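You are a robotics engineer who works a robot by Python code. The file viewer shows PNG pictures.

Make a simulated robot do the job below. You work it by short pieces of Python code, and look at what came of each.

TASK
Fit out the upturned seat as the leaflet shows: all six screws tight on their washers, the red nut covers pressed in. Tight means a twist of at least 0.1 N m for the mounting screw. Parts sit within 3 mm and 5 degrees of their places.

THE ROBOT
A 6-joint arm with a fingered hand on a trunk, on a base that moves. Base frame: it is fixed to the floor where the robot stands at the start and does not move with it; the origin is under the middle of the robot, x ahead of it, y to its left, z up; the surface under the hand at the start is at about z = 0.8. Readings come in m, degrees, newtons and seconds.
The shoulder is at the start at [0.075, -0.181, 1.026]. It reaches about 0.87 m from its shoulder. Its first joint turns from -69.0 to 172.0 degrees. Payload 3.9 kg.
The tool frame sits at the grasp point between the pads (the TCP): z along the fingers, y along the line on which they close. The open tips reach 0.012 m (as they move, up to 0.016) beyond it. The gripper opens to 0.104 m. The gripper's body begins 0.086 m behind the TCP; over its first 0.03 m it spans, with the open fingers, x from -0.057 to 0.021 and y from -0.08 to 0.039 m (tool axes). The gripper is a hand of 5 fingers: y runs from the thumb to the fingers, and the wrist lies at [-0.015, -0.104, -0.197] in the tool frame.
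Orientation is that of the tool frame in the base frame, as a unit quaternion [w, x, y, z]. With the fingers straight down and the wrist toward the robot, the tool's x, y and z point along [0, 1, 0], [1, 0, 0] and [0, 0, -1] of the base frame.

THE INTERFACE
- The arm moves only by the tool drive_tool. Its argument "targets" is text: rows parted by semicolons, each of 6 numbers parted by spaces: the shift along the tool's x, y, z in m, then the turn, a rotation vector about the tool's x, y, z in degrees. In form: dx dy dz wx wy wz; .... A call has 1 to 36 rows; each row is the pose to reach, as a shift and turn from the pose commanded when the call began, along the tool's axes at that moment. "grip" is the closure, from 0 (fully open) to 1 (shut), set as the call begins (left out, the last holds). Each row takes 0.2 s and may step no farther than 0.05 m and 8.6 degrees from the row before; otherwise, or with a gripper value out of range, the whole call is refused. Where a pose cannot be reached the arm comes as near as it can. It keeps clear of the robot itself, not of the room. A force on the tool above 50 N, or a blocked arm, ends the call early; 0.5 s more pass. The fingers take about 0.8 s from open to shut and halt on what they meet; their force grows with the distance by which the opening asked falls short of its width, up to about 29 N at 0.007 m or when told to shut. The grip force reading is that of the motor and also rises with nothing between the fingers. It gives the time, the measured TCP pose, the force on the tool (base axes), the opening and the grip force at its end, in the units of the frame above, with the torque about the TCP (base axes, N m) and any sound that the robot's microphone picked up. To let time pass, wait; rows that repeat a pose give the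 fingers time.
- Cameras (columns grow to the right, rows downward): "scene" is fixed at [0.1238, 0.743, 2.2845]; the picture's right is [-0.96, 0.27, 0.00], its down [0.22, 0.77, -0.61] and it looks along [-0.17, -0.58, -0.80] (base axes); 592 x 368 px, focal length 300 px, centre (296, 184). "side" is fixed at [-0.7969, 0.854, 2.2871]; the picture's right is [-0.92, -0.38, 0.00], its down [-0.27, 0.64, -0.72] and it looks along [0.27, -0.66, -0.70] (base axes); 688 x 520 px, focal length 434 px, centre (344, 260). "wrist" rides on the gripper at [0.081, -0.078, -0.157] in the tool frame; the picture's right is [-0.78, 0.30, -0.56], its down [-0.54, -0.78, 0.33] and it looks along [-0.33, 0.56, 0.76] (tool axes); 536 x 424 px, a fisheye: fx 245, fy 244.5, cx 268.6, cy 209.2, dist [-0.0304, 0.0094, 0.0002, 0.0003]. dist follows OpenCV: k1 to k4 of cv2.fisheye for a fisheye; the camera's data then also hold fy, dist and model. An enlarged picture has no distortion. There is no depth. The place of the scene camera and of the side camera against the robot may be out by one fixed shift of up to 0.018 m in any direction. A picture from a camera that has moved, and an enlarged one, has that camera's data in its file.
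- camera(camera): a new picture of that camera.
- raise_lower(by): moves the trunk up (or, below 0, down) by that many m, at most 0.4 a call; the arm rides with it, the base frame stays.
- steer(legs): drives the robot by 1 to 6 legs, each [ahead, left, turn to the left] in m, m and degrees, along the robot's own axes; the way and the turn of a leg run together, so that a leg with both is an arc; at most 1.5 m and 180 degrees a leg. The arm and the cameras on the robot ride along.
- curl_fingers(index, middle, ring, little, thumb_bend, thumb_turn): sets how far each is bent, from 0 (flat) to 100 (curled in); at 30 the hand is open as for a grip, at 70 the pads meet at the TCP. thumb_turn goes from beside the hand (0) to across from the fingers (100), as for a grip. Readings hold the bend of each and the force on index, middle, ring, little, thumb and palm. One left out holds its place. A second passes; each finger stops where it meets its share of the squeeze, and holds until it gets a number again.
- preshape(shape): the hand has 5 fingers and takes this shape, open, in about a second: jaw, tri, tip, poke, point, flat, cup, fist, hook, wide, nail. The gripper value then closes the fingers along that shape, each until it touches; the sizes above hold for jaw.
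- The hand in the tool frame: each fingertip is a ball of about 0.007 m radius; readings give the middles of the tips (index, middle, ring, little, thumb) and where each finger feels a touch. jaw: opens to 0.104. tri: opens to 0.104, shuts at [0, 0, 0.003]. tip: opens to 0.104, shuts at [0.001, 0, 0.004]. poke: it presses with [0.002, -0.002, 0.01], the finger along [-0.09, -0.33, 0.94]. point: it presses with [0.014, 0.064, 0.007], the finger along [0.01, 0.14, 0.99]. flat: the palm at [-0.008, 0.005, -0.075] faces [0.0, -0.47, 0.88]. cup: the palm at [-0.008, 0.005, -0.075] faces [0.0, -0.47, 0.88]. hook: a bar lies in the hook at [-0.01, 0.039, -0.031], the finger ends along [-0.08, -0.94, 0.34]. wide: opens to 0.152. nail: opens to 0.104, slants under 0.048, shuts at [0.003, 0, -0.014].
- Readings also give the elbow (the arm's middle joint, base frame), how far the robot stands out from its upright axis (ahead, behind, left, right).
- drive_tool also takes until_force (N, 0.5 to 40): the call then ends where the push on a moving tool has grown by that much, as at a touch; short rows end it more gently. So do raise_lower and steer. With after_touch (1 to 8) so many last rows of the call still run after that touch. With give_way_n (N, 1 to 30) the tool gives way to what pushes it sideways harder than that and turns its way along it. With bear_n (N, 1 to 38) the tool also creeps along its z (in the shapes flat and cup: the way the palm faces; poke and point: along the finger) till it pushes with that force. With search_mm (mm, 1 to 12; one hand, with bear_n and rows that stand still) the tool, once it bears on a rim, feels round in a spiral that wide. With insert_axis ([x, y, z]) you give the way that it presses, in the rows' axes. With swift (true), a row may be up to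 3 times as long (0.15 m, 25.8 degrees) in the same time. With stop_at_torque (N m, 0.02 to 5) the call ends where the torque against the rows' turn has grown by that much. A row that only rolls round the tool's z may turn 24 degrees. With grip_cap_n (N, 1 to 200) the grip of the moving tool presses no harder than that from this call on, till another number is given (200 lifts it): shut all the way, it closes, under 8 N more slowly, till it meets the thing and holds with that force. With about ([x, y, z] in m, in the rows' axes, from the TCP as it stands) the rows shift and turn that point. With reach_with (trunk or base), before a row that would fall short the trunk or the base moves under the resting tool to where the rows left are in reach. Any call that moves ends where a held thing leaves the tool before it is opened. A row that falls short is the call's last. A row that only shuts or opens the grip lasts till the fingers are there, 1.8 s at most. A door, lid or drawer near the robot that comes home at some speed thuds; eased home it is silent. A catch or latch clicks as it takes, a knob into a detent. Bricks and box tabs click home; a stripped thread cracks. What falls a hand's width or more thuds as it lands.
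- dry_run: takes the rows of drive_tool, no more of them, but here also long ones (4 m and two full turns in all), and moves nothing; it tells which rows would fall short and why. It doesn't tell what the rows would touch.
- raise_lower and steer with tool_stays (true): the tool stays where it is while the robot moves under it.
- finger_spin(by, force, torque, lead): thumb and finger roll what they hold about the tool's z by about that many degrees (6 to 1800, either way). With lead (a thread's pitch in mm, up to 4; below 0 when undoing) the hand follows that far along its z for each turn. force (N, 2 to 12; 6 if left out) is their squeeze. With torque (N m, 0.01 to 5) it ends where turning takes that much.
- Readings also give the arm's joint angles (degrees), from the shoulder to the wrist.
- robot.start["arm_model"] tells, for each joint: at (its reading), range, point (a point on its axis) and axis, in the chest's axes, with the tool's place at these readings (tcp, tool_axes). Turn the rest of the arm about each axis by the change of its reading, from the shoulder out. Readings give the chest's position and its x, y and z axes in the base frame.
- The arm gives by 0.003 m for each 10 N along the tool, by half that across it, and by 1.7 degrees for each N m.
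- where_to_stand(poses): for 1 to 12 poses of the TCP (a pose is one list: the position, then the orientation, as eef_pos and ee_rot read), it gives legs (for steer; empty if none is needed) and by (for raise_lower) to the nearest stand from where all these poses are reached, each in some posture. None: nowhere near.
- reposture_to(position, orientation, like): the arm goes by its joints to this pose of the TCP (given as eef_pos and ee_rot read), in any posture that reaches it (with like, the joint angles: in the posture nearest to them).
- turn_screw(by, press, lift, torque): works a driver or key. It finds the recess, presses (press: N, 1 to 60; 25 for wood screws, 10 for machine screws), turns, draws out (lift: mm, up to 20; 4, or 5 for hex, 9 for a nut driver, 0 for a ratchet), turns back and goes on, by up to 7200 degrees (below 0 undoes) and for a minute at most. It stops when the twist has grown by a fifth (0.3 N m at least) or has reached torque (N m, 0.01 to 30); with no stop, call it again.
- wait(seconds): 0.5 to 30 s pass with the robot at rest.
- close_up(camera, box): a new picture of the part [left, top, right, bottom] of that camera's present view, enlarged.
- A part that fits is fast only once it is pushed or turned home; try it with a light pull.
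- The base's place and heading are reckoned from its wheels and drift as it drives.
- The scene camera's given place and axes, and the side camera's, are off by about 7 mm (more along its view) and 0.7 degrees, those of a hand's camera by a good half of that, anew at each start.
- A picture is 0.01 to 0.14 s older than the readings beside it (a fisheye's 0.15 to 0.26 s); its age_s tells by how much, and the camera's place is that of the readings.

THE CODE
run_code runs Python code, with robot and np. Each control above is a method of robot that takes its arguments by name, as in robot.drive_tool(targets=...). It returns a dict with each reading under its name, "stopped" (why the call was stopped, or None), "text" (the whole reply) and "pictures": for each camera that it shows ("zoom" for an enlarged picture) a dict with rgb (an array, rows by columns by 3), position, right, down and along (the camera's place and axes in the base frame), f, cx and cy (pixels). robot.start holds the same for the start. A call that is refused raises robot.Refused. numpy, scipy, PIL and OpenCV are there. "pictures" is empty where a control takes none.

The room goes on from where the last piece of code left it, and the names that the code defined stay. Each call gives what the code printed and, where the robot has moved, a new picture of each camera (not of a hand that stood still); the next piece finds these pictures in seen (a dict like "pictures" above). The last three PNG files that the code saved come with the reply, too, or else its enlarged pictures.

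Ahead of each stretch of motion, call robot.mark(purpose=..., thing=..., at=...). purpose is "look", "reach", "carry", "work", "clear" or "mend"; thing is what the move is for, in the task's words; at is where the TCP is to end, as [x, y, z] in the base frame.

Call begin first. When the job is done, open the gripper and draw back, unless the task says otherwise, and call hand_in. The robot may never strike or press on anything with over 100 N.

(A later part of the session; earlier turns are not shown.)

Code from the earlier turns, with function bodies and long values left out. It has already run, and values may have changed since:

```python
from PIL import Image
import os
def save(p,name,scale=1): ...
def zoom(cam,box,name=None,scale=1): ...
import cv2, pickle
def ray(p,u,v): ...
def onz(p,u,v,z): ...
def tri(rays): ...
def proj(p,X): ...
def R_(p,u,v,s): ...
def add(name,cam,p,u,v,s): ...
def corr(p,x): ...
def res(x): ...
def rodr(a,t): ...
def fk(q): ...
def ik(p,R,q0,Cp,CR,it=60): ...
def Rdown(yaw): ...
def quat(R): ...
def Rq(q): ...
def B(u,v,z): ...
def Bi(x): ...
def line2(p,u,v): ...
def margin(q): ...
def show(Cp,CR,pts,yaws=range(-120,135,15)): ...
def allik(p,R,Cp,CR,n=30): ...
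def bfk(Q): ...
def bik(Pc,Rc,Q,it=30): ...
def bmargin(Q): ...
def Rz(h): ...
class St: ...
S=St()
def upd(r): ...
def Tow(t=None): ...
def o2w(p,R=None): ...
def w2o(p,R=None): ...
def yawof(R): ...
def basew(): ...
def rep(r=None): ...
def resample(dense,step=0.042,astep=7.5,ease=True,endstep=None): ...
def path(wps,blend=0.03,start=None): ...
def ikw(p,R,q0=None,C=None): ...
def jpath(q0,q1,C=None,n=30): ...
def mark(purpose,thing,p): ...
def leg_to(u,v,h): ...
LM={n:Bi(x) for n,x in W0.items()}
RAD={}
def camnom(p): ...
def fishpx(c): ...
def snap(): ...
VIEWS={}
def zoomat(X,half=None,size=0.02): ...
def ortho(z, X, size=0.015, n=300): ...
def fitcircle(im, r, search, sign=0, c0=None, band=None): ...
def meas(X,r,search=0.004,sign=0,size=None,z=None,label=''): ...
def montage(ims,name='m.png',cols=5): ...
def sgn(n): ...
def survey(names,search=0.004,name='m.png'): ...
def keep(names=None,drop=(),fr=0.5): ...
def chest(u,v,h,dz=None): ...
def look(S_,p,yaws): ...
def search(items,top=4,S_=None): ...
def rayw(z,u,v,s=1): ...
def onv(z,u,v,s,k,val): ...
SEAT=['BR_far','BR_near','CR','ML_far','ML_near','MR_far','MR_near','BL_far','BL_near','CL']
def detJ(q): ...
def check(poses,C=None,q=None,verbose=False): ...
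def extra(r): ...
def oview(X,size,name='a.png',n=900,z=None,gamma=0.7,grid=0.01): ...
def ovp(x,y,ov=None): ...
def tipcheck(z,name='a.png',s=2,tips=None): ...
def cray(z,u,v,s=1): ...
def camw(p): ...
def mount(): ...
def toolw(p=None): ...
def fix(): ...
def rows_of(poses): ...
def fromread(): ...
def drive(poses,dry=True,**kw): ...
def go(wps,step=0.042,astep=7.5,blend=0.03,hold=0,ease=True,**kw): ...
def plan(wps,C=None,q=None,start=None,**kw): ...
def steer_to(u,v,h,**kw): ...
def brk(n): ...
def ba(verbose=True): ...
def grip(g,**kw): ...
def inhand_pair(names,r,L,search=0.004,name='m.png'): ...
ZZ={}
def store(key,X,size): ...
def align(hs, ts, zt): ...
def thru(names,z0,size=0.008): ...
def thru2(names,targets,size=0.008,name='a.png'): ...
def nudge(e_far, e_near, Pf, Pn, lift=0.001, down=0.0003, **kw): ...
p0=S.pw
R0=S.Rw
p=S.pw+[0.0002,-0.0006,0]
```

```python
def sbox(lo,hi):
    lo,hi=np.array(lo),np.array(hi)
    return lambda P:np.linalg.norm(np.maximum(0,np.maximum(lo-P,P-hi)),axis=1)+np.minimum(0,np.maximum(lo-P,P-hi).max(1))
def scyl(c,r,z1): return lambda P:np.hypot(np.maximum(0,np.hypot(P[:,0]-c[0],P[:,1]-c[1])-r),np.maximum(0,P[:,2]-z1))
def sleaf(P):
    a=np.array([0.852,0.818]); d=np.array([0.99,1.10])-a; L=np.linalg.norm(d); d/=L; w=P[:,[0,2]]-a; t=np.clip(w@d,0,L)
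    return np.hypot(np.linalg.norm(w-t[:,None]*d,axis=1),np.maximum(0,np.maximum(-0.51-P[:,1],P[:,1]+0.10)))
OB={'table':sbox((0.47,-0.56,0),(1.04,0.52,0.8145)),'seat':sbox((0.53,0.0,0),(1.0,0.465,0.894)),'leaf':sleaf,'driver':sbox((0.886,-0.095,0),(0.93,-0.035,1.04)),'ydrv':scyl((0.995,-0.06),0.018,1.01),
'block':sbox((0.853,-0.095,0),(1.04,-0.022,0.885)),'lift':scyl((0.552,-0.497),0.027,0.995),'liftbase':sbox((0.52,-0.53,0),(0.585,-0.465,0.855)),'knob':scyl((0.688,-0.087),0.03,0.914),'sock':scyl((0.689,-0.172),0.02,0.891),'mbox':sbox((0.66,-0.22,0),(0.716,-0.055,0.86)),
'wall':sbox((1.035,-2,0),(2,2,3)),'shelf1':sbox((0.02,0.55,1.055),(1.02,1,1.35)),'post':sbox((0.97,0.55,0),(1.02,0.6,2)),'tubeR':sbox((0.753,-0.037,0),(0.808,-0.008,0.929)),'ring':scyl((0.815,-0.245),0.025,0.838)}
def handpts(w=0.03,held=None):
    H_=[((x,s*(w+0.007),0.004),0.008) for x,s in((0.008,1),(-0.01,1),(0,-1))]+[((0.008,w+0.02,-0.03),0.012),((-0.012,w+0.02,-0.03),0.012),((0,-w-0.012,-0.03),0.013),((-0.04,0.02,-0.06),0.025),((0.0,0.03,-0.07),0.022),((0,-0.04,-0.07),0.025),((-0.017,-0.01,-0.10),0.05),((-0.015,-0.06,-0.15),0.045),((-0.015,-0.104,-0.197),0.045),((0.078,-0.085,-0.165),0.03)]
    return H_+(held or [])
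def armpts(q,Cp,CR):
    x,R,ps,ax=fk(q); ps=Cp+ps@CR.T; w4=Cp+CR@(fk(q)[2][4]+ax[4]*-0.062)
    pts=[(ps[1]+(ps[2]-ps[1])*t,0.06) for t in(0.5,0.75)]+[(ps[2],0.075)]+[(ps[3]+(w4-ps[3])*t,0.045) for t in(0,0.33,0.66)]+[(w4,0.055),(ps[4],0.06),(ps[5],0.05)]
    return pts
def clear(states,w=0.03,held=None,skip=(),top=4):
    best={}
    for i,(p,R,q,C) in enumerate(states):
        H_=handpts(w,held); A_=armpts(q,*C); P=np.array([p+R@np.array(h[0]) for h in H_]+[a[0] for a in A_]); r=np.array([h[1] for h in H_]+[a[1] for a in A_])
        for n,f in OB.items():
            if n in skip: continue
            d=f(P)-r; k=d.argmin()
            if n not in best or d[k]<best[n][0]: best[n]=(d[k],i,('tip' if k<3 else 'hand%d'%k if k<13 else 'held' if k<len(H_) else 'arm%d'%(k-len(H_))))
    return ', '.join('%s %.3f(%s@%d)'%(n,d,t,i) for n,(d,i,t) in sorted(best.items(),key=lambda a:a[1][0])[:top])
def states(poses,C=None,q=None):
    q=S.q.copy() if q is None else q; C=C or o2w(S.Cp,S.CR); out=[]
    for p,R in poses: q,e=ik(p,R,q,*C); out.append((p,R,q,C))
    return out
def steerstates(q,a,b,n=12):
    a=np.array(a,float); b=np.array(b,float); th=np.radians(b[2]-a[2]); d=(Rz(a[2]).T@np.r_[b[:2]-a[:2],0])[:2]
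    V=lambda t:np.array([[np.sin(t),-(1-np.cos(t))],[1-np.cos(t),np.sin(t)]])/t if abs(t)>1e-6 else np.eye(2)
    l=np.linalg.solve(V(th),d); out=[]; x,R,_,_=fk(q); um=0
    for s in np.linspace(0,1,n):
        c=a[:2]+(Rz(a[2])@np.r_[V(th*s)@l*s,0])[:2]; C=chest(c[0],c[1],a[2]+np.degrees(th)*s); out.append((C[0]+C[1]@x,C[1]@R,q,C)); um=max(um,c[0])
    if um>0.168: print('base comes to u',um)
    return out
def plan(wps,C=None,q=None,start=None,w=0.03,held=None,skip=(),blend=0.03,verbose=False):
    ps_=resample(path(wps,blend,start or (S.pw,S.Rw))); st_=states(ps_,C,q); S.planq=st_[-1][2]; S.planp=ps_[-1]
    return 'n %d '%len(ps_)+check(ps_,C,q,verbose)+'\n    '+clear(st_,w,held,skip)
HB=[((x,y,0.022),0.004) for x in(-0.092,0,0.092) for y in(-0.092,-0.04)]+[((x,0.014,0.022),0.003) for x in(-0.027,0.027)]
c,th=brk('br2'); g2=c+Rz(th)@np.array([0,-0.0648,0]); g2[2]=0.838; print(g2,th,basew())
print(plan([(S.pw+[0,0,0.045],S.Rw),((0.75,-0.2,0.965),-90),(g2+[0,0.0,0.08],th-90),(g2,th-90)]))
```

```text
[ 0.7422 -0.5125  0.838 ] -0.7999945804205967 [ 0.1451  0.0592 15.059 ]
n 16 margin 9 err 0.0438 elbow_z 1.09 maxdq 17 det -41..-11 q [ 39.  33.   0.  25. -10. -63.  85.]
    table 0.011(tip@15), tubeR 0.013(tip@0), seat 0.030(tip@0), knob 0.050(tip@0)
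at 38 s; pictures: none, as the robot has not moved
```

```python
stA=(0.145,-0.065,15); CA=chest(*stA)
hov=g2+[0,0,0.09]; qA,e=ikw(hov,th-90,np.array([35,30,0,55,-12,-92,86.]),CA); print(qA,e)
print(clear(steerstates(qA,basew(),stA)))
qg,e=ikw(g2,th-90,qA,CA); print(qg,e)
gL=np.array([0.779,0.488,0.919])
for stB in [(0.14,0.17,50),(0.14,0.17,60),(0.14,0.15,65)]:
    CB=chest(*stB); qL,e=ikw(gL,90,np.array([40,20,0,50,0,-80,-30.]),CB); qL2,e2=ikw(gL+[0,-0.09,0.035],90,qL,CB); print(stB,qL.round(0),e,detJ(qL),qL2.round(0),e2)
# carry pose candidates at stand A
for p,y in [((0.70,-0.33,0.97),30),((0.70,-0.36,0.97),20),((0.72,-0.36,0.96),40),((0.68,-0.38,0.97),0)]:
    print(p,y,plan([(g2+[0,0,0.06],-90),((0.72,-0.43,0.95),-55),(p,y)],CA,qg,(g2,Rdown(-90)),0.014,HB,('table',)))
    print('   steer',clear(steerstates(S.planq,stA,(0.14,0.17,60)),0.014,HB), steerstates(S.planq,stA,(0.14,0.17,60))[-1][0])
```

```text
[ 36.0825  27.5121   0.      51.4767 -15.0646 -90.0469  88.7395] 1.1645318275629816e-05
lift 0.098(hand6@8), table 0.101(tip@0), leaf 0.118(hand12@0), ring 0.126(tip@0)
[ 42.0268  23.7364   0.      25.0039 -20.8574 -70.3747  96.6323] 1.857548292177773e-05
(0.14, 0.17, 50) [ 60.  12.   0.  26.  37. -65. -59.] 5.6638114132936374e-05 -8.733588211183086 [ 39.  22.   0.  67.  45. -82. -47.] 6.282128578262216e-06
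(0.14, 0.17, 60) [ 42.  24.   0.  54.  44. -72. -47.] 6.238649936249555e-05 -26.979497125479423 [ 25.  39.   0.  79.  58. -76. -37.] 9.585379196347773e-05
(0.14, 0.15, 65) [ 39.  29.   0.  56.  47. -70. -43.] 8.980878594854025e-05 -26.251464564545156 [ 20.  45.   0.  81.  63. -72. -33.] 0.0001292537415502059
(0.7, -0.33, 0.97) 30 n 19 margin 25 err 0.0002 elbow_z 1.06 maxdq 15 det -34..-16 q [  7.  44.   0. 105.  49. -70.  -4.]
    leaf 0.019(held@0), lift 0.036(held@11), liftbase 0.060(held@2), mbox 0.088(held@10)
   steer tubeR 0.015(held@7), knob 0.030(held@3), driver 0.040(hand6@5), seat 0.050(held@6) [0.7198 0.3751 0.9701]
(0.7, -0.36, 0.97) 20 n 18 margin 26 err 0.0002 elbow_z 1.06 maxdq 15 det -34..-16 q [  3.  48.   0. 105.  45. -67.   7.]
    leaf 0.019(held@0), lift 0.029(held@11), liftbase 0.060(held@2), mbox 0.092(held@9)
   steer tubeR 0.015(held@7), knob 0.030(held@3), driver 0.031(hand6@5), seat 0.050(held@6) [0.741  0.3539 0.97  ]
(0.72, -0.36, 0.96) 40 n 20 margin 25 err 0.0001 elbow_z 1.06 maxdq 16 det -34..-16 q [ 13.  46.   0.  93.  61. -71. -23.]
    leaf 0.019(held@0), lift 0.032(held@10), liftbase 0.060(held@2), mbox 0.093(held@9)
   steer driver 0.005(held@6), tubeR 0.006(held@5), knob 0.020(held@5), leaf 0.034(held@5) [0.7552 0.368  0.96  ]
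(0.68, -0.38, 0.97) 0 n 15 margin 25 err 0.0001 elbow_z 1.06 maxdq 15 det -34..-13 q [ -4.  49.   0. 111.  31. -68.  33.]
    lift 0.012(held@12), leaf 0.019(held@0), liftbase 0.060(held@2), mbox 0.095(held@8)
   steer lift 0.013(held@0), tubeR 0.015(held@7), knob 0.030(held@5), driver 0.044(hand6@6) [0.7409 0.3256 0.97  ]
at 38 s; pictures: none, as the robot has not moved
```

```python
def posefor(q,C=None):
    C=C or o2w(S.Cp,S.CR); x,R,_,_=fk(q); return C[0]+C[1]@x,C[1]@R
mark('reach','second armrest bracket',g2)
ph=hov+[0,0.124,0]
wps=[(S.pw+[0,0,0.048],S.Rw),((0.75,-0.2,0.965),-90),(ph,th-90)]; print(plan(wps))
go(wps,blend=0.03,grip=0.45)
steer_to(*stA)
r=upd(robot.wait(seconds=0.5)); snap(); o=survey(['br2_far','br2_near','mech_far','mech_near','s1','s2','s3','s4','s5','s6','w1','w2','w3','w4'],0.008)
```

```text
n 12 margin 9 err 0.0001 elbow_z 1.09 maxdq 10 det -41..-27 q [ 34.  29.   0.  55. -13. -91.  89.]
    tubeR 0.013(tip@0), seat 0.029(tip@0), knob 0.050(tip@0), sock 0.070(tip@6)
t 40.5 stopped: None | tcp [ 0.742  -0.3884  0.9328] yaw -90.7 z [ 0.006  0.001 -1.   ] F [0.3, -0.2, 0.2] T [0.01, -0.01, -0.01] w 0.0561 gf 0.0 ff [0.0, 0.1, 0.1, 0.1, 0.1, 0.1] q [ 33.  29.   0.  58. -13. -93.  89.] 
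t 42.8 stopped: None | tcp [ 0.7406 -0.5144  0.9319] yaw -90.8 z [ 0.006 -0.001 -1.   ] F [0.2, -0.5, 0.5] T [0.01, -0.05, -0.01] w 0.0561 gf 0.1 ff [0.1, 0.0, 0.0, 0.1, 0.0, 0.1] q [ 33.  29.   0.  58. -13. -93.  89.] 
base [ 0.1461 -0.0674 14.959 ]
br2_far d mm [-1.25 -1.37] r 3.84 f 0.89 | br2_near d mm [-1.63 -1.38] r 3.88 f 0.97 | s2 d mm [-1.71 -1.43] r 4.35 f 0.83 | s3 d mm [-1.59 -1.54] r 4.36 f 0.94 | s5 d mm [-1.69 -1.49] r 4.36 f 0.82 | s6 d mm [-1.58 -1.56] r 4.38 f 0.90 | w2 d mm [-1.7  -1.34] r 9.02 f 1.00 | w3 d mm [-1.59 -1.35] r 9.02 f 1.00 | w4 d mm [-0.31 -1.29] r 8.85 f 0.58 |
at 43 s; pictures: scene, wrist, side, m.png
```

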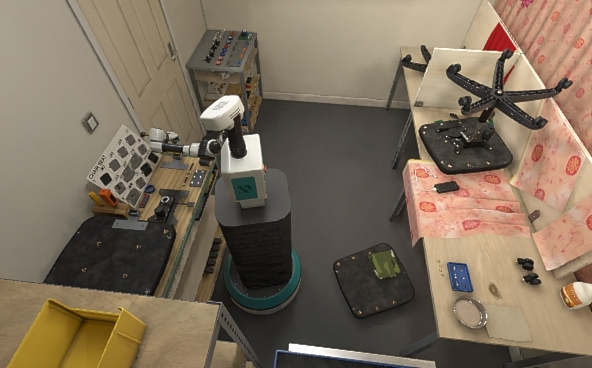

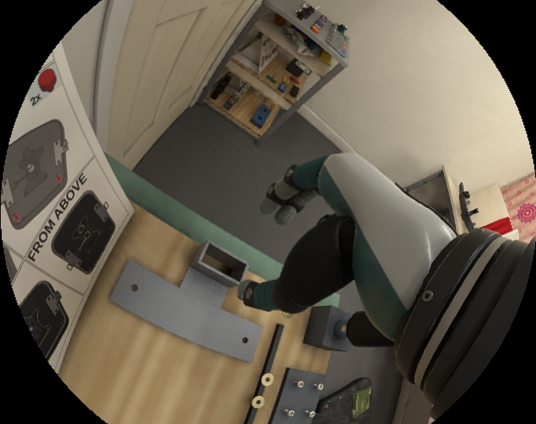

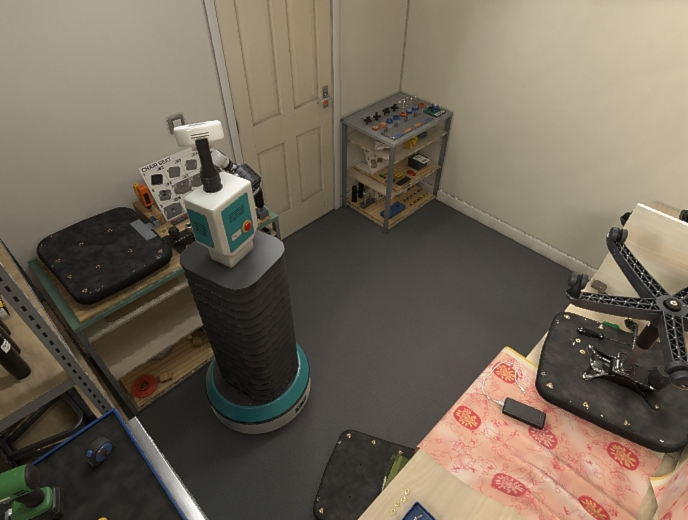

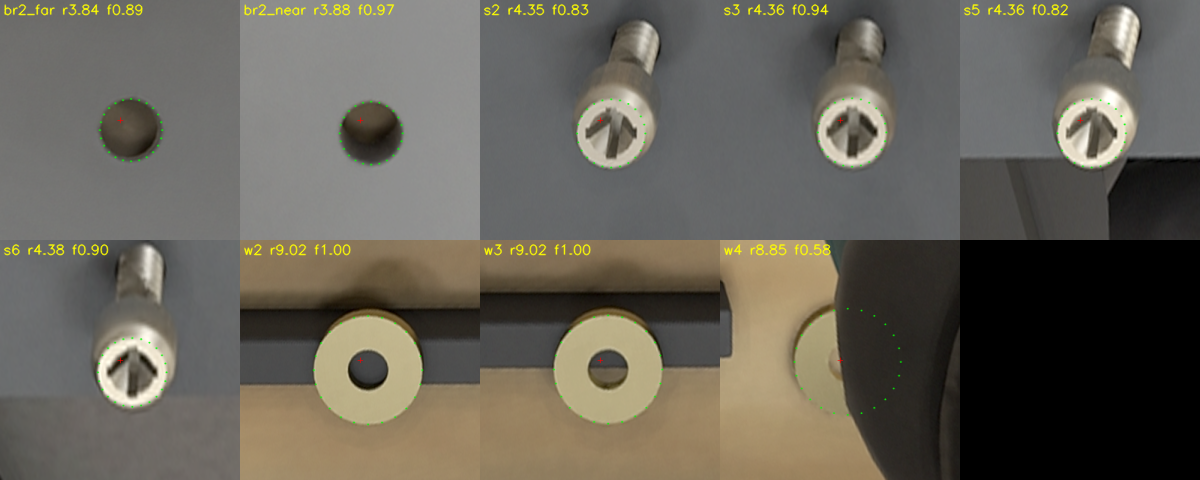

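```python
keep(drop=('w4',)); ba(False); fix()
c,th=brk('br2'); g2=c+Rz(th)@np.array([0,-0.0648,0]); g2[2]=LM['br2_far'][2]+0.0195; print(g2,th)
wps=[(g2+[0,0,0.045],th-90),(g2,th-90)]; print(plan(wps))
go(wps,step=0.035)
r=grip(1.0,grip_cap_n=14); print(r['fingertips'])
S.inh={n:S.Rw.T@(LM[n]-S.pw) for n in('br2_far','br2_near')}
for n in('br2_far','br2_near'): RAD.pop(n)
mark('carry','second armrest bracket to the left side of the seat',gL)
go([(S.pw+[0,0,0.05],S.Rw)],step=0.025,hold=2); snap()
hh=inhand_pair(['br2_far','br2_near'],0.0038,0.141,0.006)
```

```text
dc [0.19 6.74 1.13 5.92 4.3  0.06] sd [0.62 0.73 2.02 2.55 2.07 3.09] rms mm 0.09 tips [1.2 0.2 1.3] T [-1.2  0.4 -0.   0.   0.   3.2]
 view 23 dv [ 0.04  0.04 -0.58 -0.34  1.53 -0.39] rms 0.03 8
tool [ 0.7438 -0.5135  0.9307] yaw -90.75 z [ 0.0049 -0.0013 -1.    ] vs reading mm [ 1.5 -0.1 -0.8]
[ 0.7422 -0.5125  0.8393] -0.8195074384916115
n 4 margin 26 err 0.0001 elbow_z 1.10 maxdq 8 det -32..-21 q [ 38.  25.   0.  32. -19. -74.  96.]
    table 0.013(tip@3), leaf 0.079(hand12@3), lift 0.092(arm4@2), liftbase 0.100(hand6@3)
t 44.8 stopped: None | tcp [ 0.7414 -0.511   0.8408] yaw -90.7 z [ 0.002  0.    -1.   ] F [0.3, -0.2, 0.2] T [0.0, -0.04, -0.01] w 0.0561 gf 0.1 ff [0.0, 0.0, 0.0, 0.1, 0.0, 0.0] q [ 36.  25.   0.  37. -18. -76.  95.] 
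t 47.0 stopped: None | tcp [ 0.7413 -0.5107  0.8398] yaw -90.6 z [ 0.002  0.    -1.   ] F [-0.6, -0.4, 0.4] T [-0.01, -0.02, 0.03] w 0.0245 gf 13.8 ff [5.3, 6.9, 0.0, 0.0, 12.1, 0.1] q [ 36.  25.   0.  37. -18. -76.  95.] 
   > mean force: [-0.2, 0.06, 0.29]
   > touch: [[0.009, 0.0142, 0.0047], [-0.0091, 0.0128, 0.0039], -, -, [0.0004, -0.0141, 0.003]]
[[0.009, 0.018, 0.0036], [-0.0089, 0.018, 0.0035], [-0.0249, -0.0078, -0.0617], [-0.0369, -0.0062, -0.067], [-0.0003, -0.0201, 0.0032]]
t 48.3 stopped: None | tcp [ 0.7406 -0.5112  0.8906] yaw -90.7 z [ 0.002 -0.002 -1.   ] F [-0.6, 0.7, -1.1] T [-0.07, 0.05, -0.05] w 0.0237 gf 14.1 ff [5.5, 6.8, 0.0, 0.1, 12.2, 0.1] q [ 33.  27.   0.  51. -15. -87.  92.] 
   > mean force: [0.09, 0.31, -1.83]
   > touch: [[0.0086, 0.0147, 0.0036], [-0.0088, 0.013, 0.004], -, -, [0.0006, -0.0151, 0.0021]]
dz 0.0013 [array([ 0.0713, -0.065 ,  0.0208]), array([-0.0696, -0.0693,  0.0208])] [np.float64(0.75), np.float64(0.92)]
at 48 s; pictures: scene, wrist, side, m.png
```

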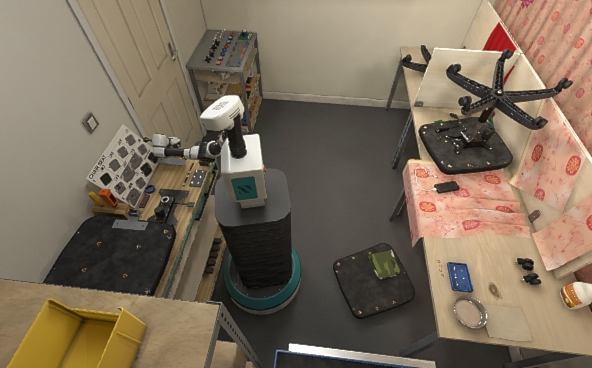

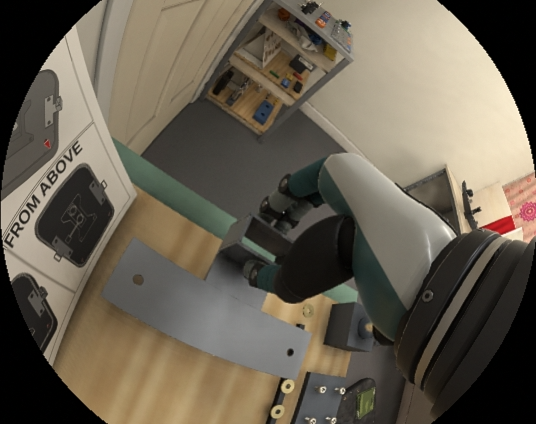

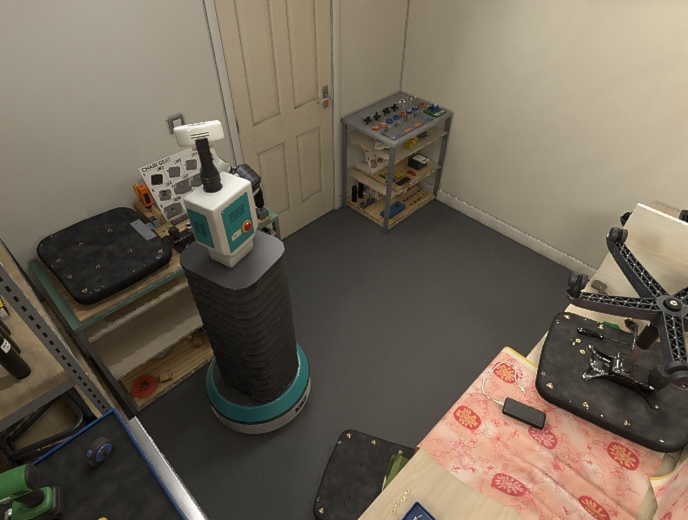

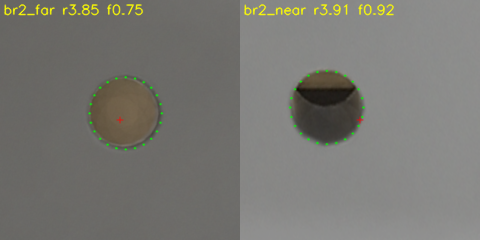

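```python
S.inh={'br2_far':hh[0],'br2_near':hh[1]}
wps=[((0.73,-0.45,0.96),-65),((0.70,-0.33,0.995),32)]; print(plan(wps,w=0.014,held=HB,skip=('table',)))
stB=(0.14,0.17,60); ss_=steerstates(S.planq,basew(),stB); print(clear(ss_,0.014,HB),ss_[-1][0],leg_to(*stB))
go(wps,astep=7)
```

```text
n 18 margin 23 err 0.0002 elbow_z 1.07 maxdq 12 det -34..-14 q [  5.  50.   0. 109.  55. -70.  -2.]
    lift 0.035(held@9), leaf 0.041(held@0), liftbase 0.062(held@0), sock 0.103(held@8)
tubeR 0.041(held@7), driver 0.046(hand6@5), knob 0.056(held@5), seat 0.076(held@9) [0.7158 0.3668 0.996 ] [0.14047704649007442, 0.19687565575802973, 45.076139074309935]
t 53.6 stopped: None | tcp [ 0.6985 -0.329   0.9963] yaw 31.9 z [ 0.001  0.002 -1.   ] F [-0.7, 0.3, -0.9] T [0.0, -0.08, 0.0] w 0.0237 gf 14.2 ff [5.4, 7.3, 0.1, 0.0, 12.9, 0.0] q [  5.  50.   0. 110.  54. -70.  -1.] 
   > touch: [[0.0099, 0.0126, 0.0044], [-0.0096, 0.013, 0.0039], -, -, [0.0, -0.0148, 0.0013]]
at 54 s; pictures: scene, wrist, side
```

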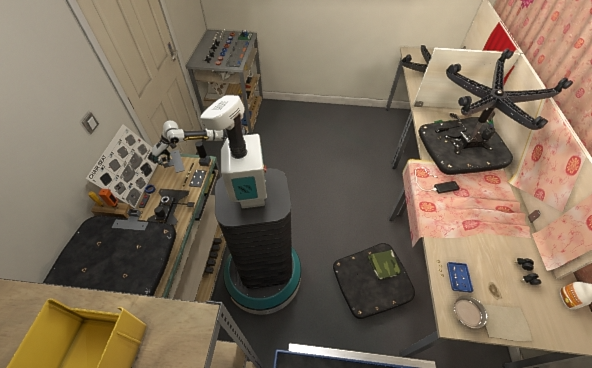

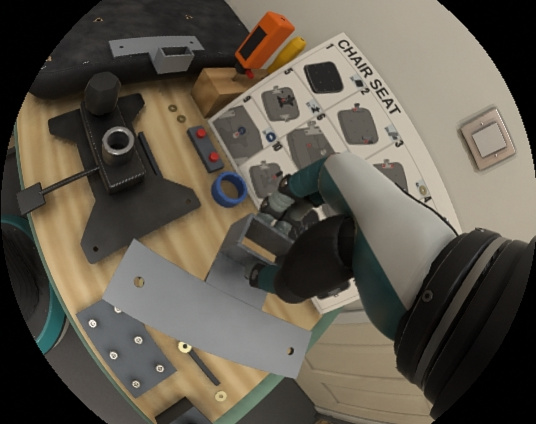

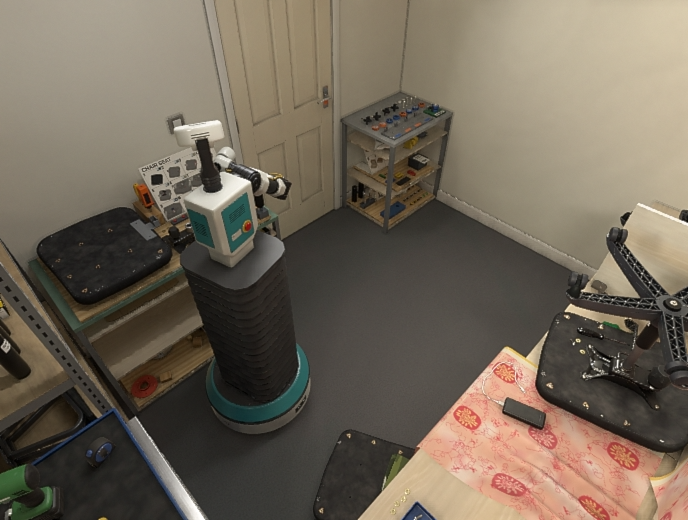

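```python
snap(); o=survey(['mech_far','mech_near','s2','s3','s4','s5','s6','w3','w4','MR_near','MR_far','CR'],0.008)
store('mech',(0.688,-0.16,0.86),0.09); store('sock',(0.689,-0.172,0.89),0.03); store('knob',(0.688,-0.087,0.91),0.04); store('ring',(0.815,-0.244,0.838),0.035); store('cov',(0.818,-0.16,0.835),0.04); store('drv',(0.905,-0.058,0.98),0.09); store('w56',(0.805,-0.068,0.816),0.03)
save(ZZ['mech'][-1],'a.png',2)
L1=S.last
stB=(0.13,0.17,60); steer_to(*stB)
r=upd(robot.wait(seconds=0.5)); snap(); o=survey(SEAT,0.012,'b.png')
```

```text
mech_far d mm [6.07 1.39] r 3.59 f 0.53 | mech_near d mm [-1.89  6.53] r 3.67 f 0.44 | s2 d mm [-0.29  0.95] r 4.35 f 1.00 | s3 d mm [-0.31  0.74] r 4.36 f 1.00 | s4 d mm [-0.39  0.98] r 4.38 f 1.00 | s5 d mm [-0.35  0.94] r 4.37 f 1.00 | s6 d mm [-0.4   0.97] r 4.36 f 0.93 | w3 d mm [-0.23  0.84] r 9.04 f 0.65 | w4 d mm [-0.33  1.24] r 8.99 f 1.00 | MR_near d mm [0.2  2.16] r 3.37 f 0.39 | MR_far d mm [1.01 2.41] r 3.53 f 0.58 | CR d mm [-0.18  2.18] r 3.56 f 0.67 | 
t 56.2 stopped: None | tcp [0.7083 0.3681 0.9968] yaw 76.5 z [-0.002  0.002 -1.   ] F [0.0, -0.5, -2.1] T [0.1, -0.05, 0.02] w 0.0229 gf 13.9 ff [5.2, 7.3, 0.0, 0.0, 12.6, 0.0] q [  5.  51.   0. 110.  54. -70.  -1.] 
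   > touch: [[0.0087, 0.0126, 0.0041], [-0.0081, 0.013, 0.0036], -, -, [0.0001, -0.0145, 0.0019]]
base [ 0.1324  0.1743 59.7239]
ML_far d mm [ 1.11 -2.13] r 3.55 f 1.00 | ML_near d mm [ 6.85 11.38] r 3.54 f 0.50 | BL_far d mm [9.57 7.13] r 3.56 f 0.49 | BL_near d mm [ 2.2  -1.32] r 3.58 f 0.99 | CL d mm [2.29 0.08] r 3.59 f 0.97 |
at 57 s; pictures: scene, wrist, side, m.png, a.png, b.png
```

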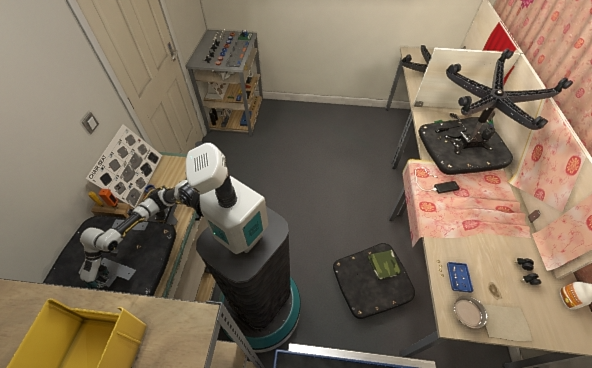

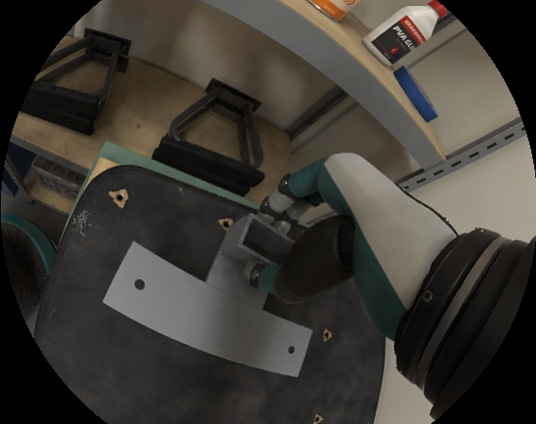

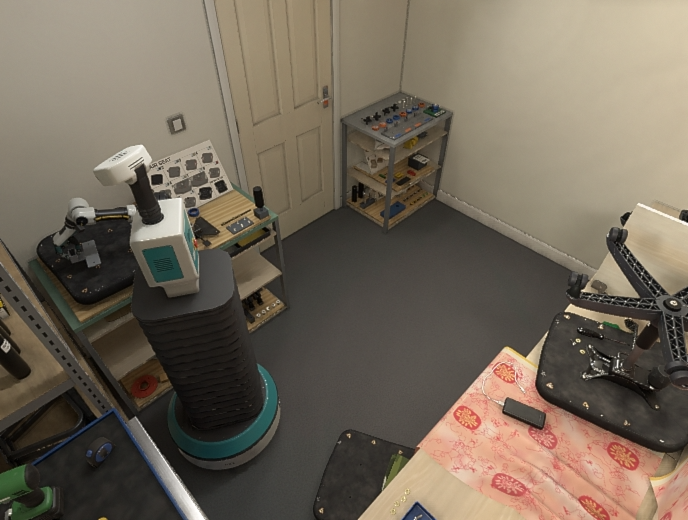

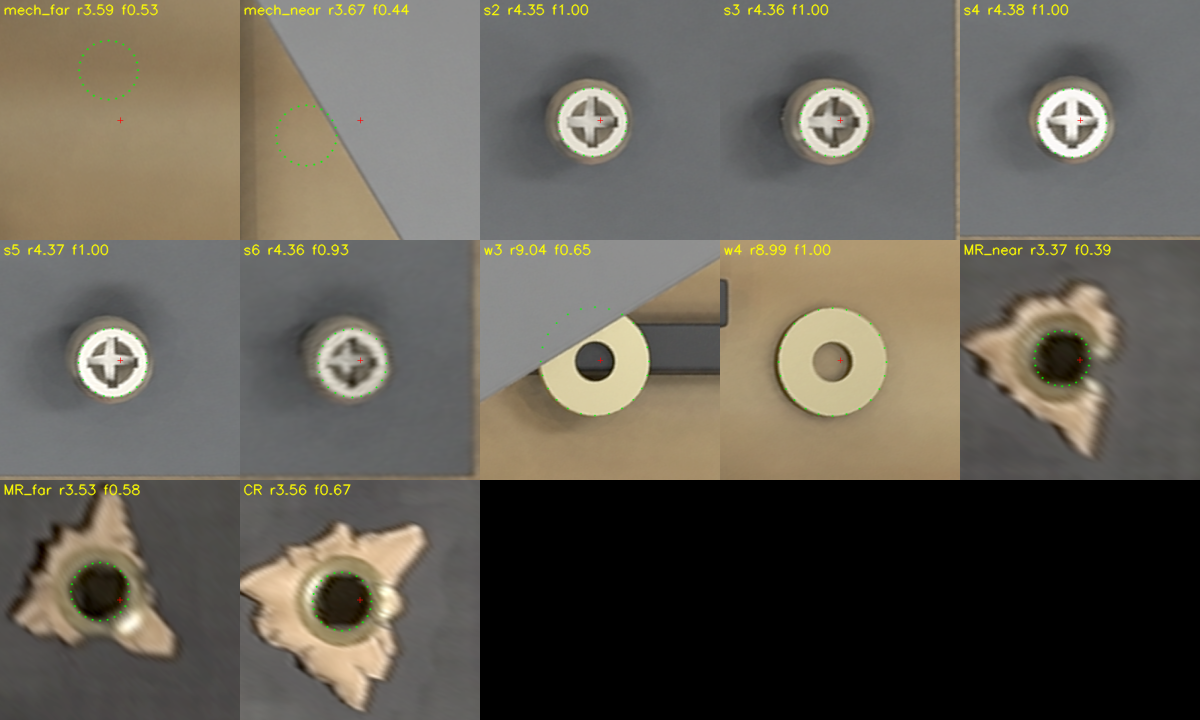

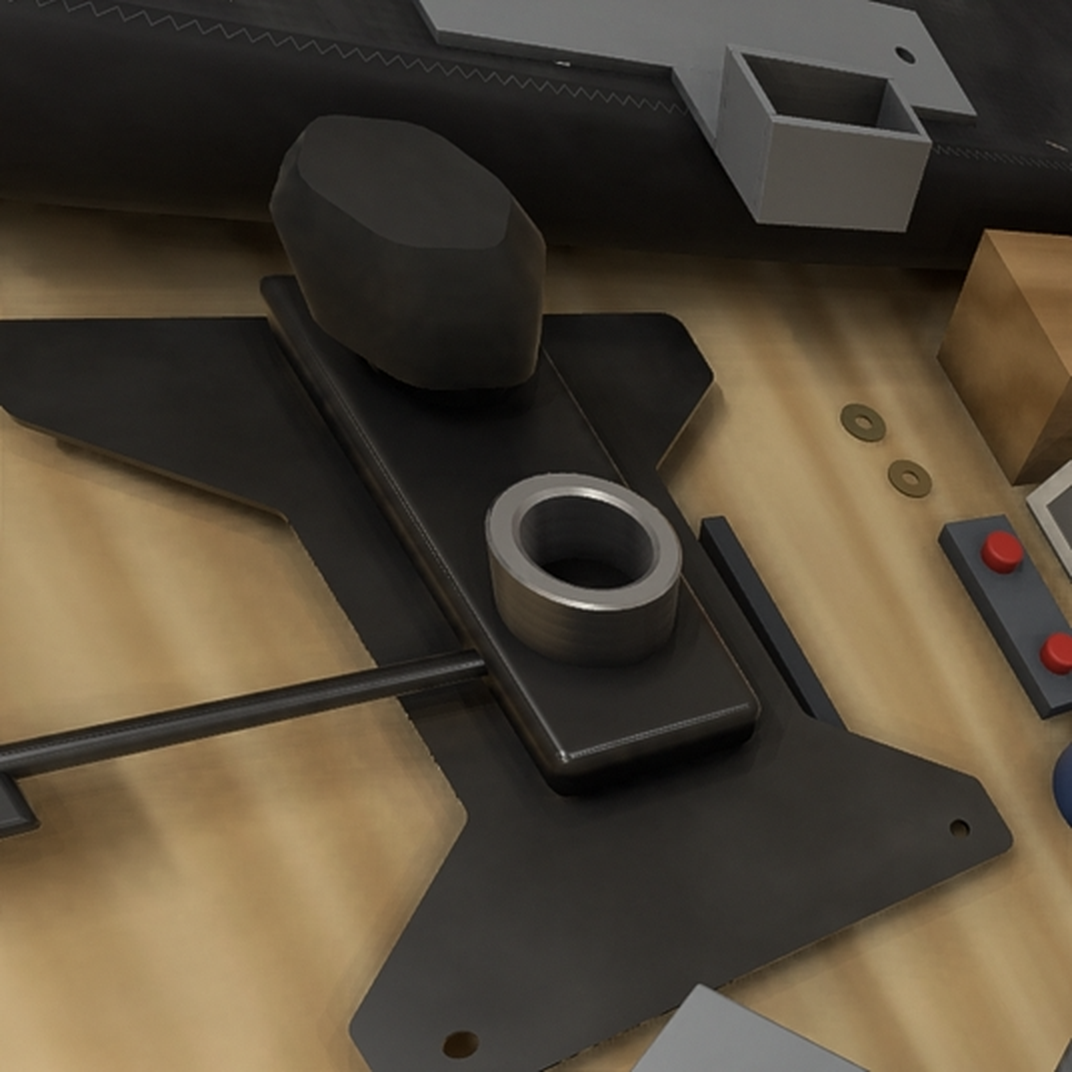

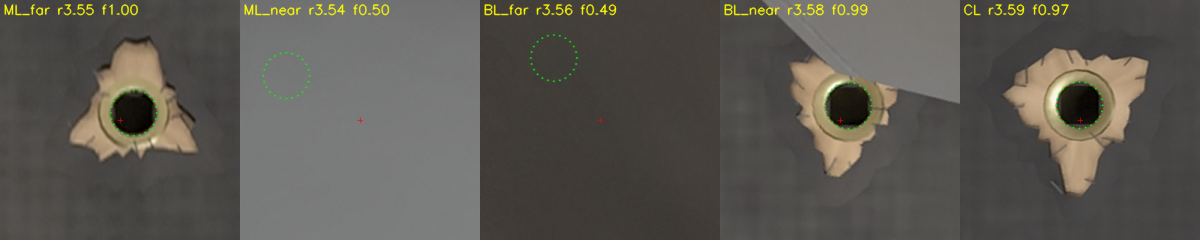

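```python
import glob
fs=sorted(glob.glob('*scene*.png')); print(fs)
ims=[]
for f in [fs[0]]+fs[-9:]:
    im=np.array(Image.open(f).convert('RGB'))[170:240,125:205]; im=cv2.resize(im,None,fx=4,fy=4,interpolation=cv2.INTER_CUBIC); cv2.putText(im,f,(3,14),0,0.5,(255,255,0),1); ims.append(im)
montage(ims,'a.png',4)
Zn=zoom('scene',[130,160,210,235],'b.png',2); Zn2=zoom('side',[160,190,260,260],'c.png',1.5)
```

```text
[]
Traceback (most recent call last):
  File "code57", line 5, in <module>
    for f in [fs[0]]+fs[-9:]:
              ~~^^^
IndexError: list index out of range
at 57 s; pictures: none, as the robot has not moved
```

```python
fs=sorted(os.listdir('.')); print(len(fs),[f for f in fs if 'zoom' not in f])
Zn=zoom('scene',[130,140,230,225],'b.png',2); Zn2=zoom('side',[160,190,260,260],'c.png',1.5)
```

```text
11 ['.link', '.mark', '.new', '.shown', 'a.png', 'b.png', 'c.png', 'm.png', 'now.json', 'pics', 'printed.txt']
at 57 s; pictures: b.png, c.png
```

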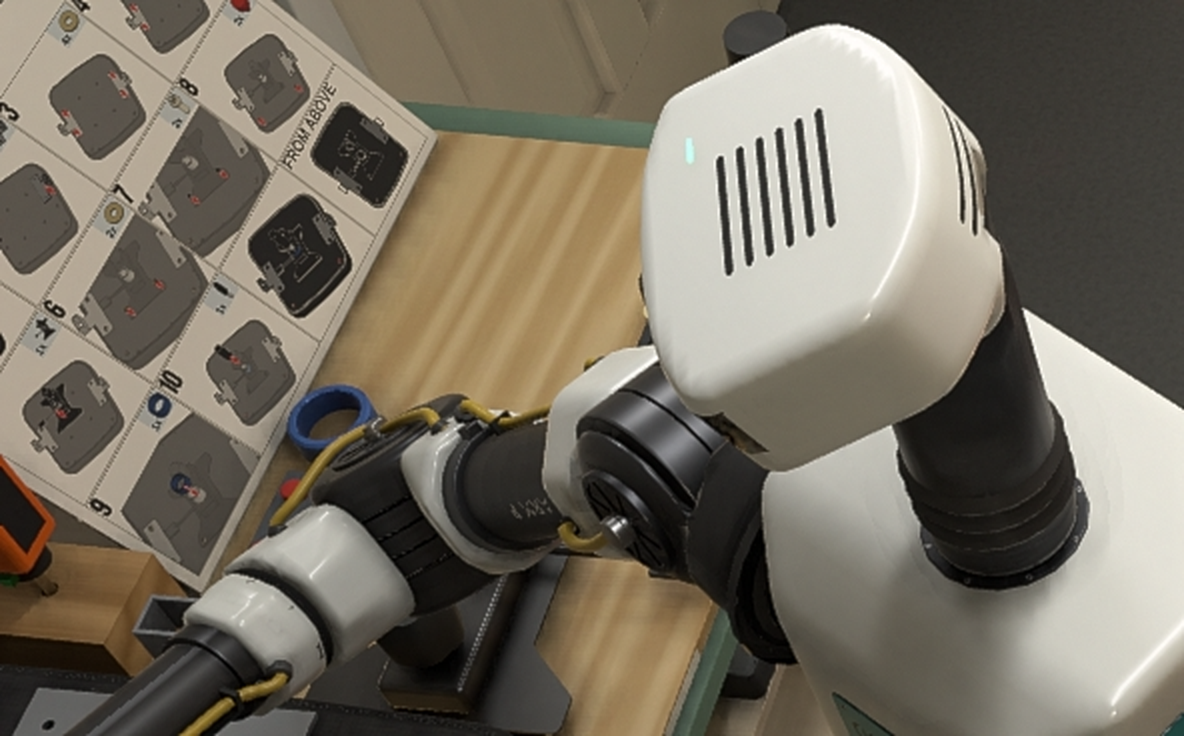

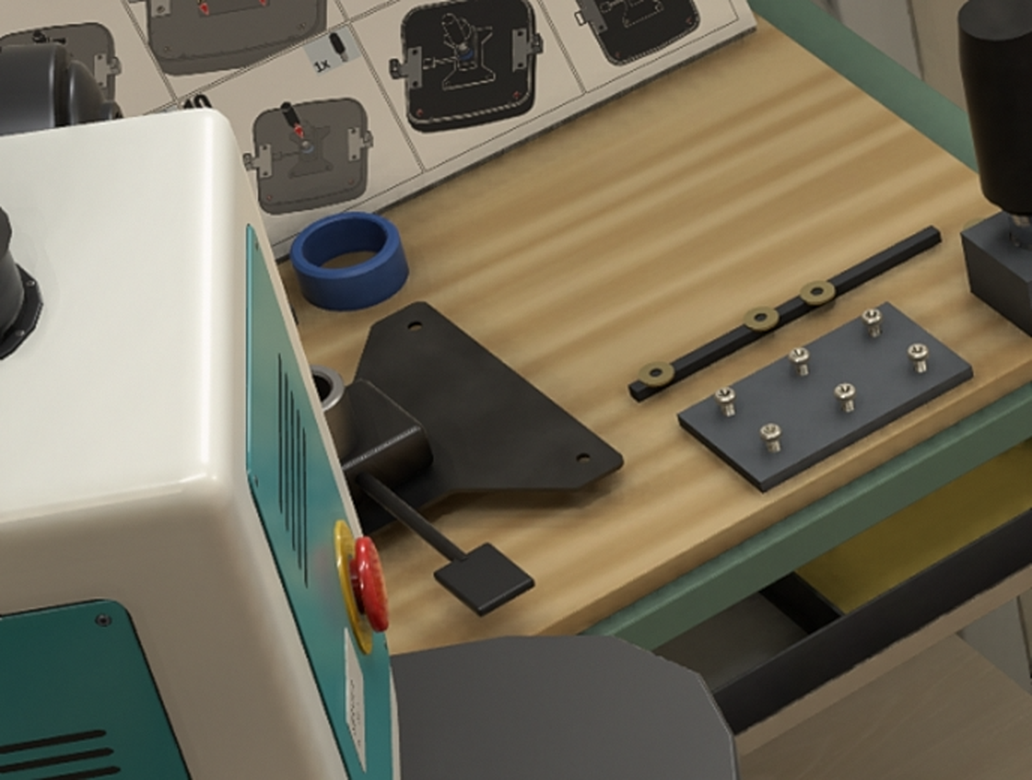

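```python
fs=sorted(glob.glob('pics/*scene*.png')); print(len(fs),fs[-16:])
ims=[]
for f in [fs[0]]+fs[-11:]:
    im=np.array(Image.open(f).convert('RGB'))[170:240,125:205]; im=cv2.resize(im,None,fx=4,fy=4,interpolation=cv2.INTER_CUBIC); cv2.putText(im,f[5:],(3,14),0,0.5,(255,255,0),1); ims.append(im)
montage(ims,'a.png',4)
```

```text
28 ['pics/255_scene.png', 'pics/270_scene.png', 'pics/276_scene.png', 'pics/282_scene.png', 'pics/288_scene.png', 'pics/294_scene.png', 'pics/300_scene.png', 'pics/306_scene.png', 'pics/312_scene.png', 'pics/318_scene.png', 'pics/324_scene.png', 'pics/329_scene.png', 'pics/344_scene.png', 'pics/353_scene.png', 'pics/356_scene.png', 'pics/385_scene.png']
at 57 s; pictures: a.png
```

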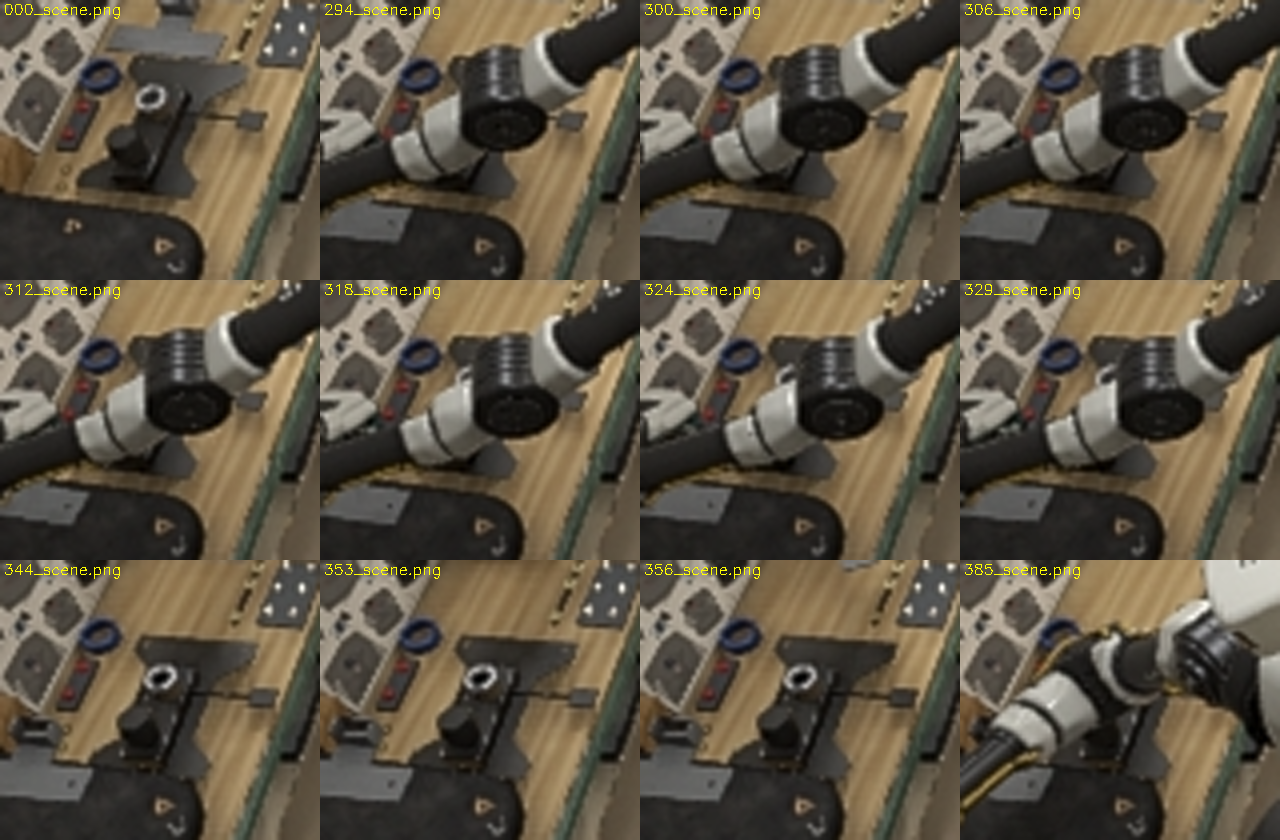

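```python
cur=S.last; S.last=L1; keep(['s2','s3','s4','s5','s6','w3','w4','MR_far','CR']); VIEWS[L1['s2']['view']]['ks']=2.
RAD.pop('mech_far'); RAD.pop('mech_near')
S.last=cur; keep(['ML_far','BL_near','CL']); o=survey(['MR_far'],0.008); 
ba(); fix()
hh=inhand_pair(['br2_far','br2_near'],0.0038,0.141,0.006)
```

```text
dc [ 0.19  6.76  1.07  5.95  4.38 -0.1 ] sd [0.59 0.67 1.73 2.39 1.91 2.86] rms mm 0.09 tips [1.2 0.2 1.3] T [-0.9 -3.2  0.   0.  -0.   9.7]
 view 1 dv [-0.11  0.18  0.73 -0.36 -2.    0.06] rms 0.07 21
 view 2 dv [-0.22 -0.27 -0.83  0.26 -4.31 -0.02] rms 0.14 23
 view 3 dv [ 6.42  1.3   0.54 -3.72 -0.97 -1.97] rms 0.12 24
 view 4 dv [ 1.93 -1.72 -1.18  0.9  -2.65 -2.04] rms 0.10 17
 view 5 dv [ 1.74 -0.46 -1.94  0.23  1.17 -1.28] rms 0.06 14
 view 8 dv [-0.08 -0.04 -0.1  -0.38  1.35 -1.87] rms 0.04 10
 view 10 dv [-1.48  0.9  -0.06  0.21 -1.63 -1.48] rms 0.07 6
 view 11 dv [ 0.49 -0.29  1.19  0.86 -2.44  6.99] rms 0.04 4
 view 12 dv [-0.17 -0.5  -0.33 -1.34 -0.56 -1.54] rms 0.01 4
 view 23 dv [-0.01  0.17 -0.62 -0.23  1.52 -0.91] rms 0.04 8
 view 25 dv [ 0.17 -0.3  -0.48 -0.96 -0.14 -0.13] rms 0.05 9
 view 26 dv [ 0.01 -0.07  0.15  0.29 -0.46  0.55] rms 0.01 3
  BL_far [0.8512 0.4241 0.894 ] [4.2 3.6 1.6]
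  BL_near [0.7105 0.4227 0.894 ] [4.1 3.2 1.6]
  BR_far [0.8519 0.0431 0.894 ] [2.8 2.7 1.6]
  BR_near [0.7106 0.043  0.894 ] [2.7 2.3 1.6]
  CL [0.5803 0.4072 0.894 ] [4.  3.1 1.6]
  CR [0.5806 0.0578 0.894 ] [2.6 2.1 1.6]
  ML_far [0.8926 0.3033 0.894 ] [3.8 3.4 1.6]
  ML_near [0.6842 0.3079 0.894 ] [3.6 2.9 1.6]
  MR_far [0.8926 0.163  0.894 ] [3.3 3.1 1.6]
  MR_near [0.6845 0.1579 0.894 ] [3.1 2.5 1.6]
  br1_far [ 0.8197 -0.3243  0.8197] [2.  2.3 1.7]
  br1_near [ 0.6784 -0.3245  0.8197] [1.8 1.9 1.7]
  br2_far [ 0.8136 -0.4487  0.8198] [2.  2.2 1.7]
  br2_near [ 0.6726 -0.4467  0.8197] [1.9 1.8 1.7]
  mech_far [ 0.764  -0.2704  0.8319] [2.  2.1 1.7]
  mech_near [ 0.6139 -0.2704  0.8319] [1.8 1.8 1.7]
  s1 [ 0.5788 -0.3175  0.8349] [1.8 1.7 1.7]
  s2 [ 0.5789 -0.3625  0.8349] [1.7 1.7 1.7]
  s3 [ 0.5789 -0.4076  0.8349] [1.7 1.7 1.7]
  s4 [ 0.5388 -0.3175  0.8349] [1.7 1.6 1.7]
  s5 [ 0.5388 -0.3626  0.8349] [1.7 1.6 1.7]
  s6 [ 0.5389 -0.4076  0.8349] [1.7 1.6 1.7]
  w1 [ 0.6289 -0.3075  0.8245] [1.8 1.8 1.7]
  w2 [ 0.6289 -0.3715  0.8245] [1.8 1.7 1.7]
  w3 [ 0.6263 -0.405   0.8245] [1.8 1.7 1.7]
  w4 [ 0.6198 -0.5031  0.8167] [1.9 1.8 1.9]
tool [0.7065 0.3701 0.9958] yaw 76.82 z [-0.0027  0.0028 -1.    ] vs reading mm [-0.8  0.6 -1.4]
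dz 0.0021 [array([ 0.069 , -0.0676,  0.0229]), array([-0.072 , -0.0664,  0.0229])] [np.float64(0.89), np.float64(0.89)]
at 57 s; pictures: m.png
```

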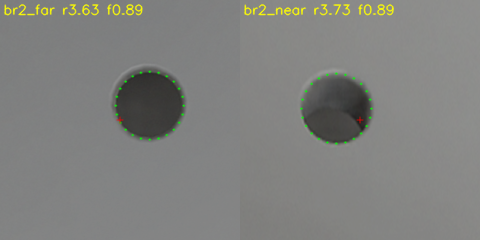

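```python
hs=[(-0.0715,-0.0668,0.0195),(0.0695,-0.0668,0.0195)]
p,yaw=align(hs,[LM['BL_far'],LM['BL_near']],0.894+0.005); print(p,yaw); R=Rdown(yaw)
wps=[(p+[-0.005,-0.008,0.045],yaw),(p+[0,0,0.008],yaw)]; print(plan(wps,w=0.014,held=HB,skip=('seat',)))
go(wps,step=0.035,blend=0.03,hold=2); snap()
o=survey(['CL','ML_far','ML_near','BL_near'],0.006)
S.inh={'br2_far':hh[0],'br2_near':hh[1]}; thru2(0,0) if 0 else None
thru2(['a','b'],['BL_far','BL_near'],0.012)
```

```text
[0.7792 0.4902 0.9185] 90.56785124169983
n 6 margin 36 err 0.0002 elbow_z 1.10 maxdq 16 det -30..-14 q [ 44.  25.   0.  51.  45. -72. -49.]
    shelf1 0.024(hand9@4), table 0.086(held@5), post 0.131(hand6@5), wall 0.159(held@5)
t 59.4 stopped: None | tcp [0.7776 0.491  0.9255] yaw 90.6 z [ 0.    -0.002 -1.   ] F [-0.3, 0.3, -2.1] T [0.08, -0.01, -0.02] w 0.0233 gf 14.1 ff [5.6, 6.5, 0.0, 0.0, 12.3, 0.0] q [ 43.  25.   0.  54.  45. -73. -47.] 
   > mean force: [0.22, 0.08, -2.2]
   > touch: [[0.008, 0.014, 0.0039], [-0.0083, 0.0124, 0.0043], -, -, [0.0004, -0.0151, 0.0016]]
ML_near d mm [ 0.   -3.01] r 3.64 f 0.96 | BL_near d mm [-3.32  3.4 ] r 3.74 f 0.92 |
at 59 s; pictures: scene, wrist, side, m.png, a.png
```

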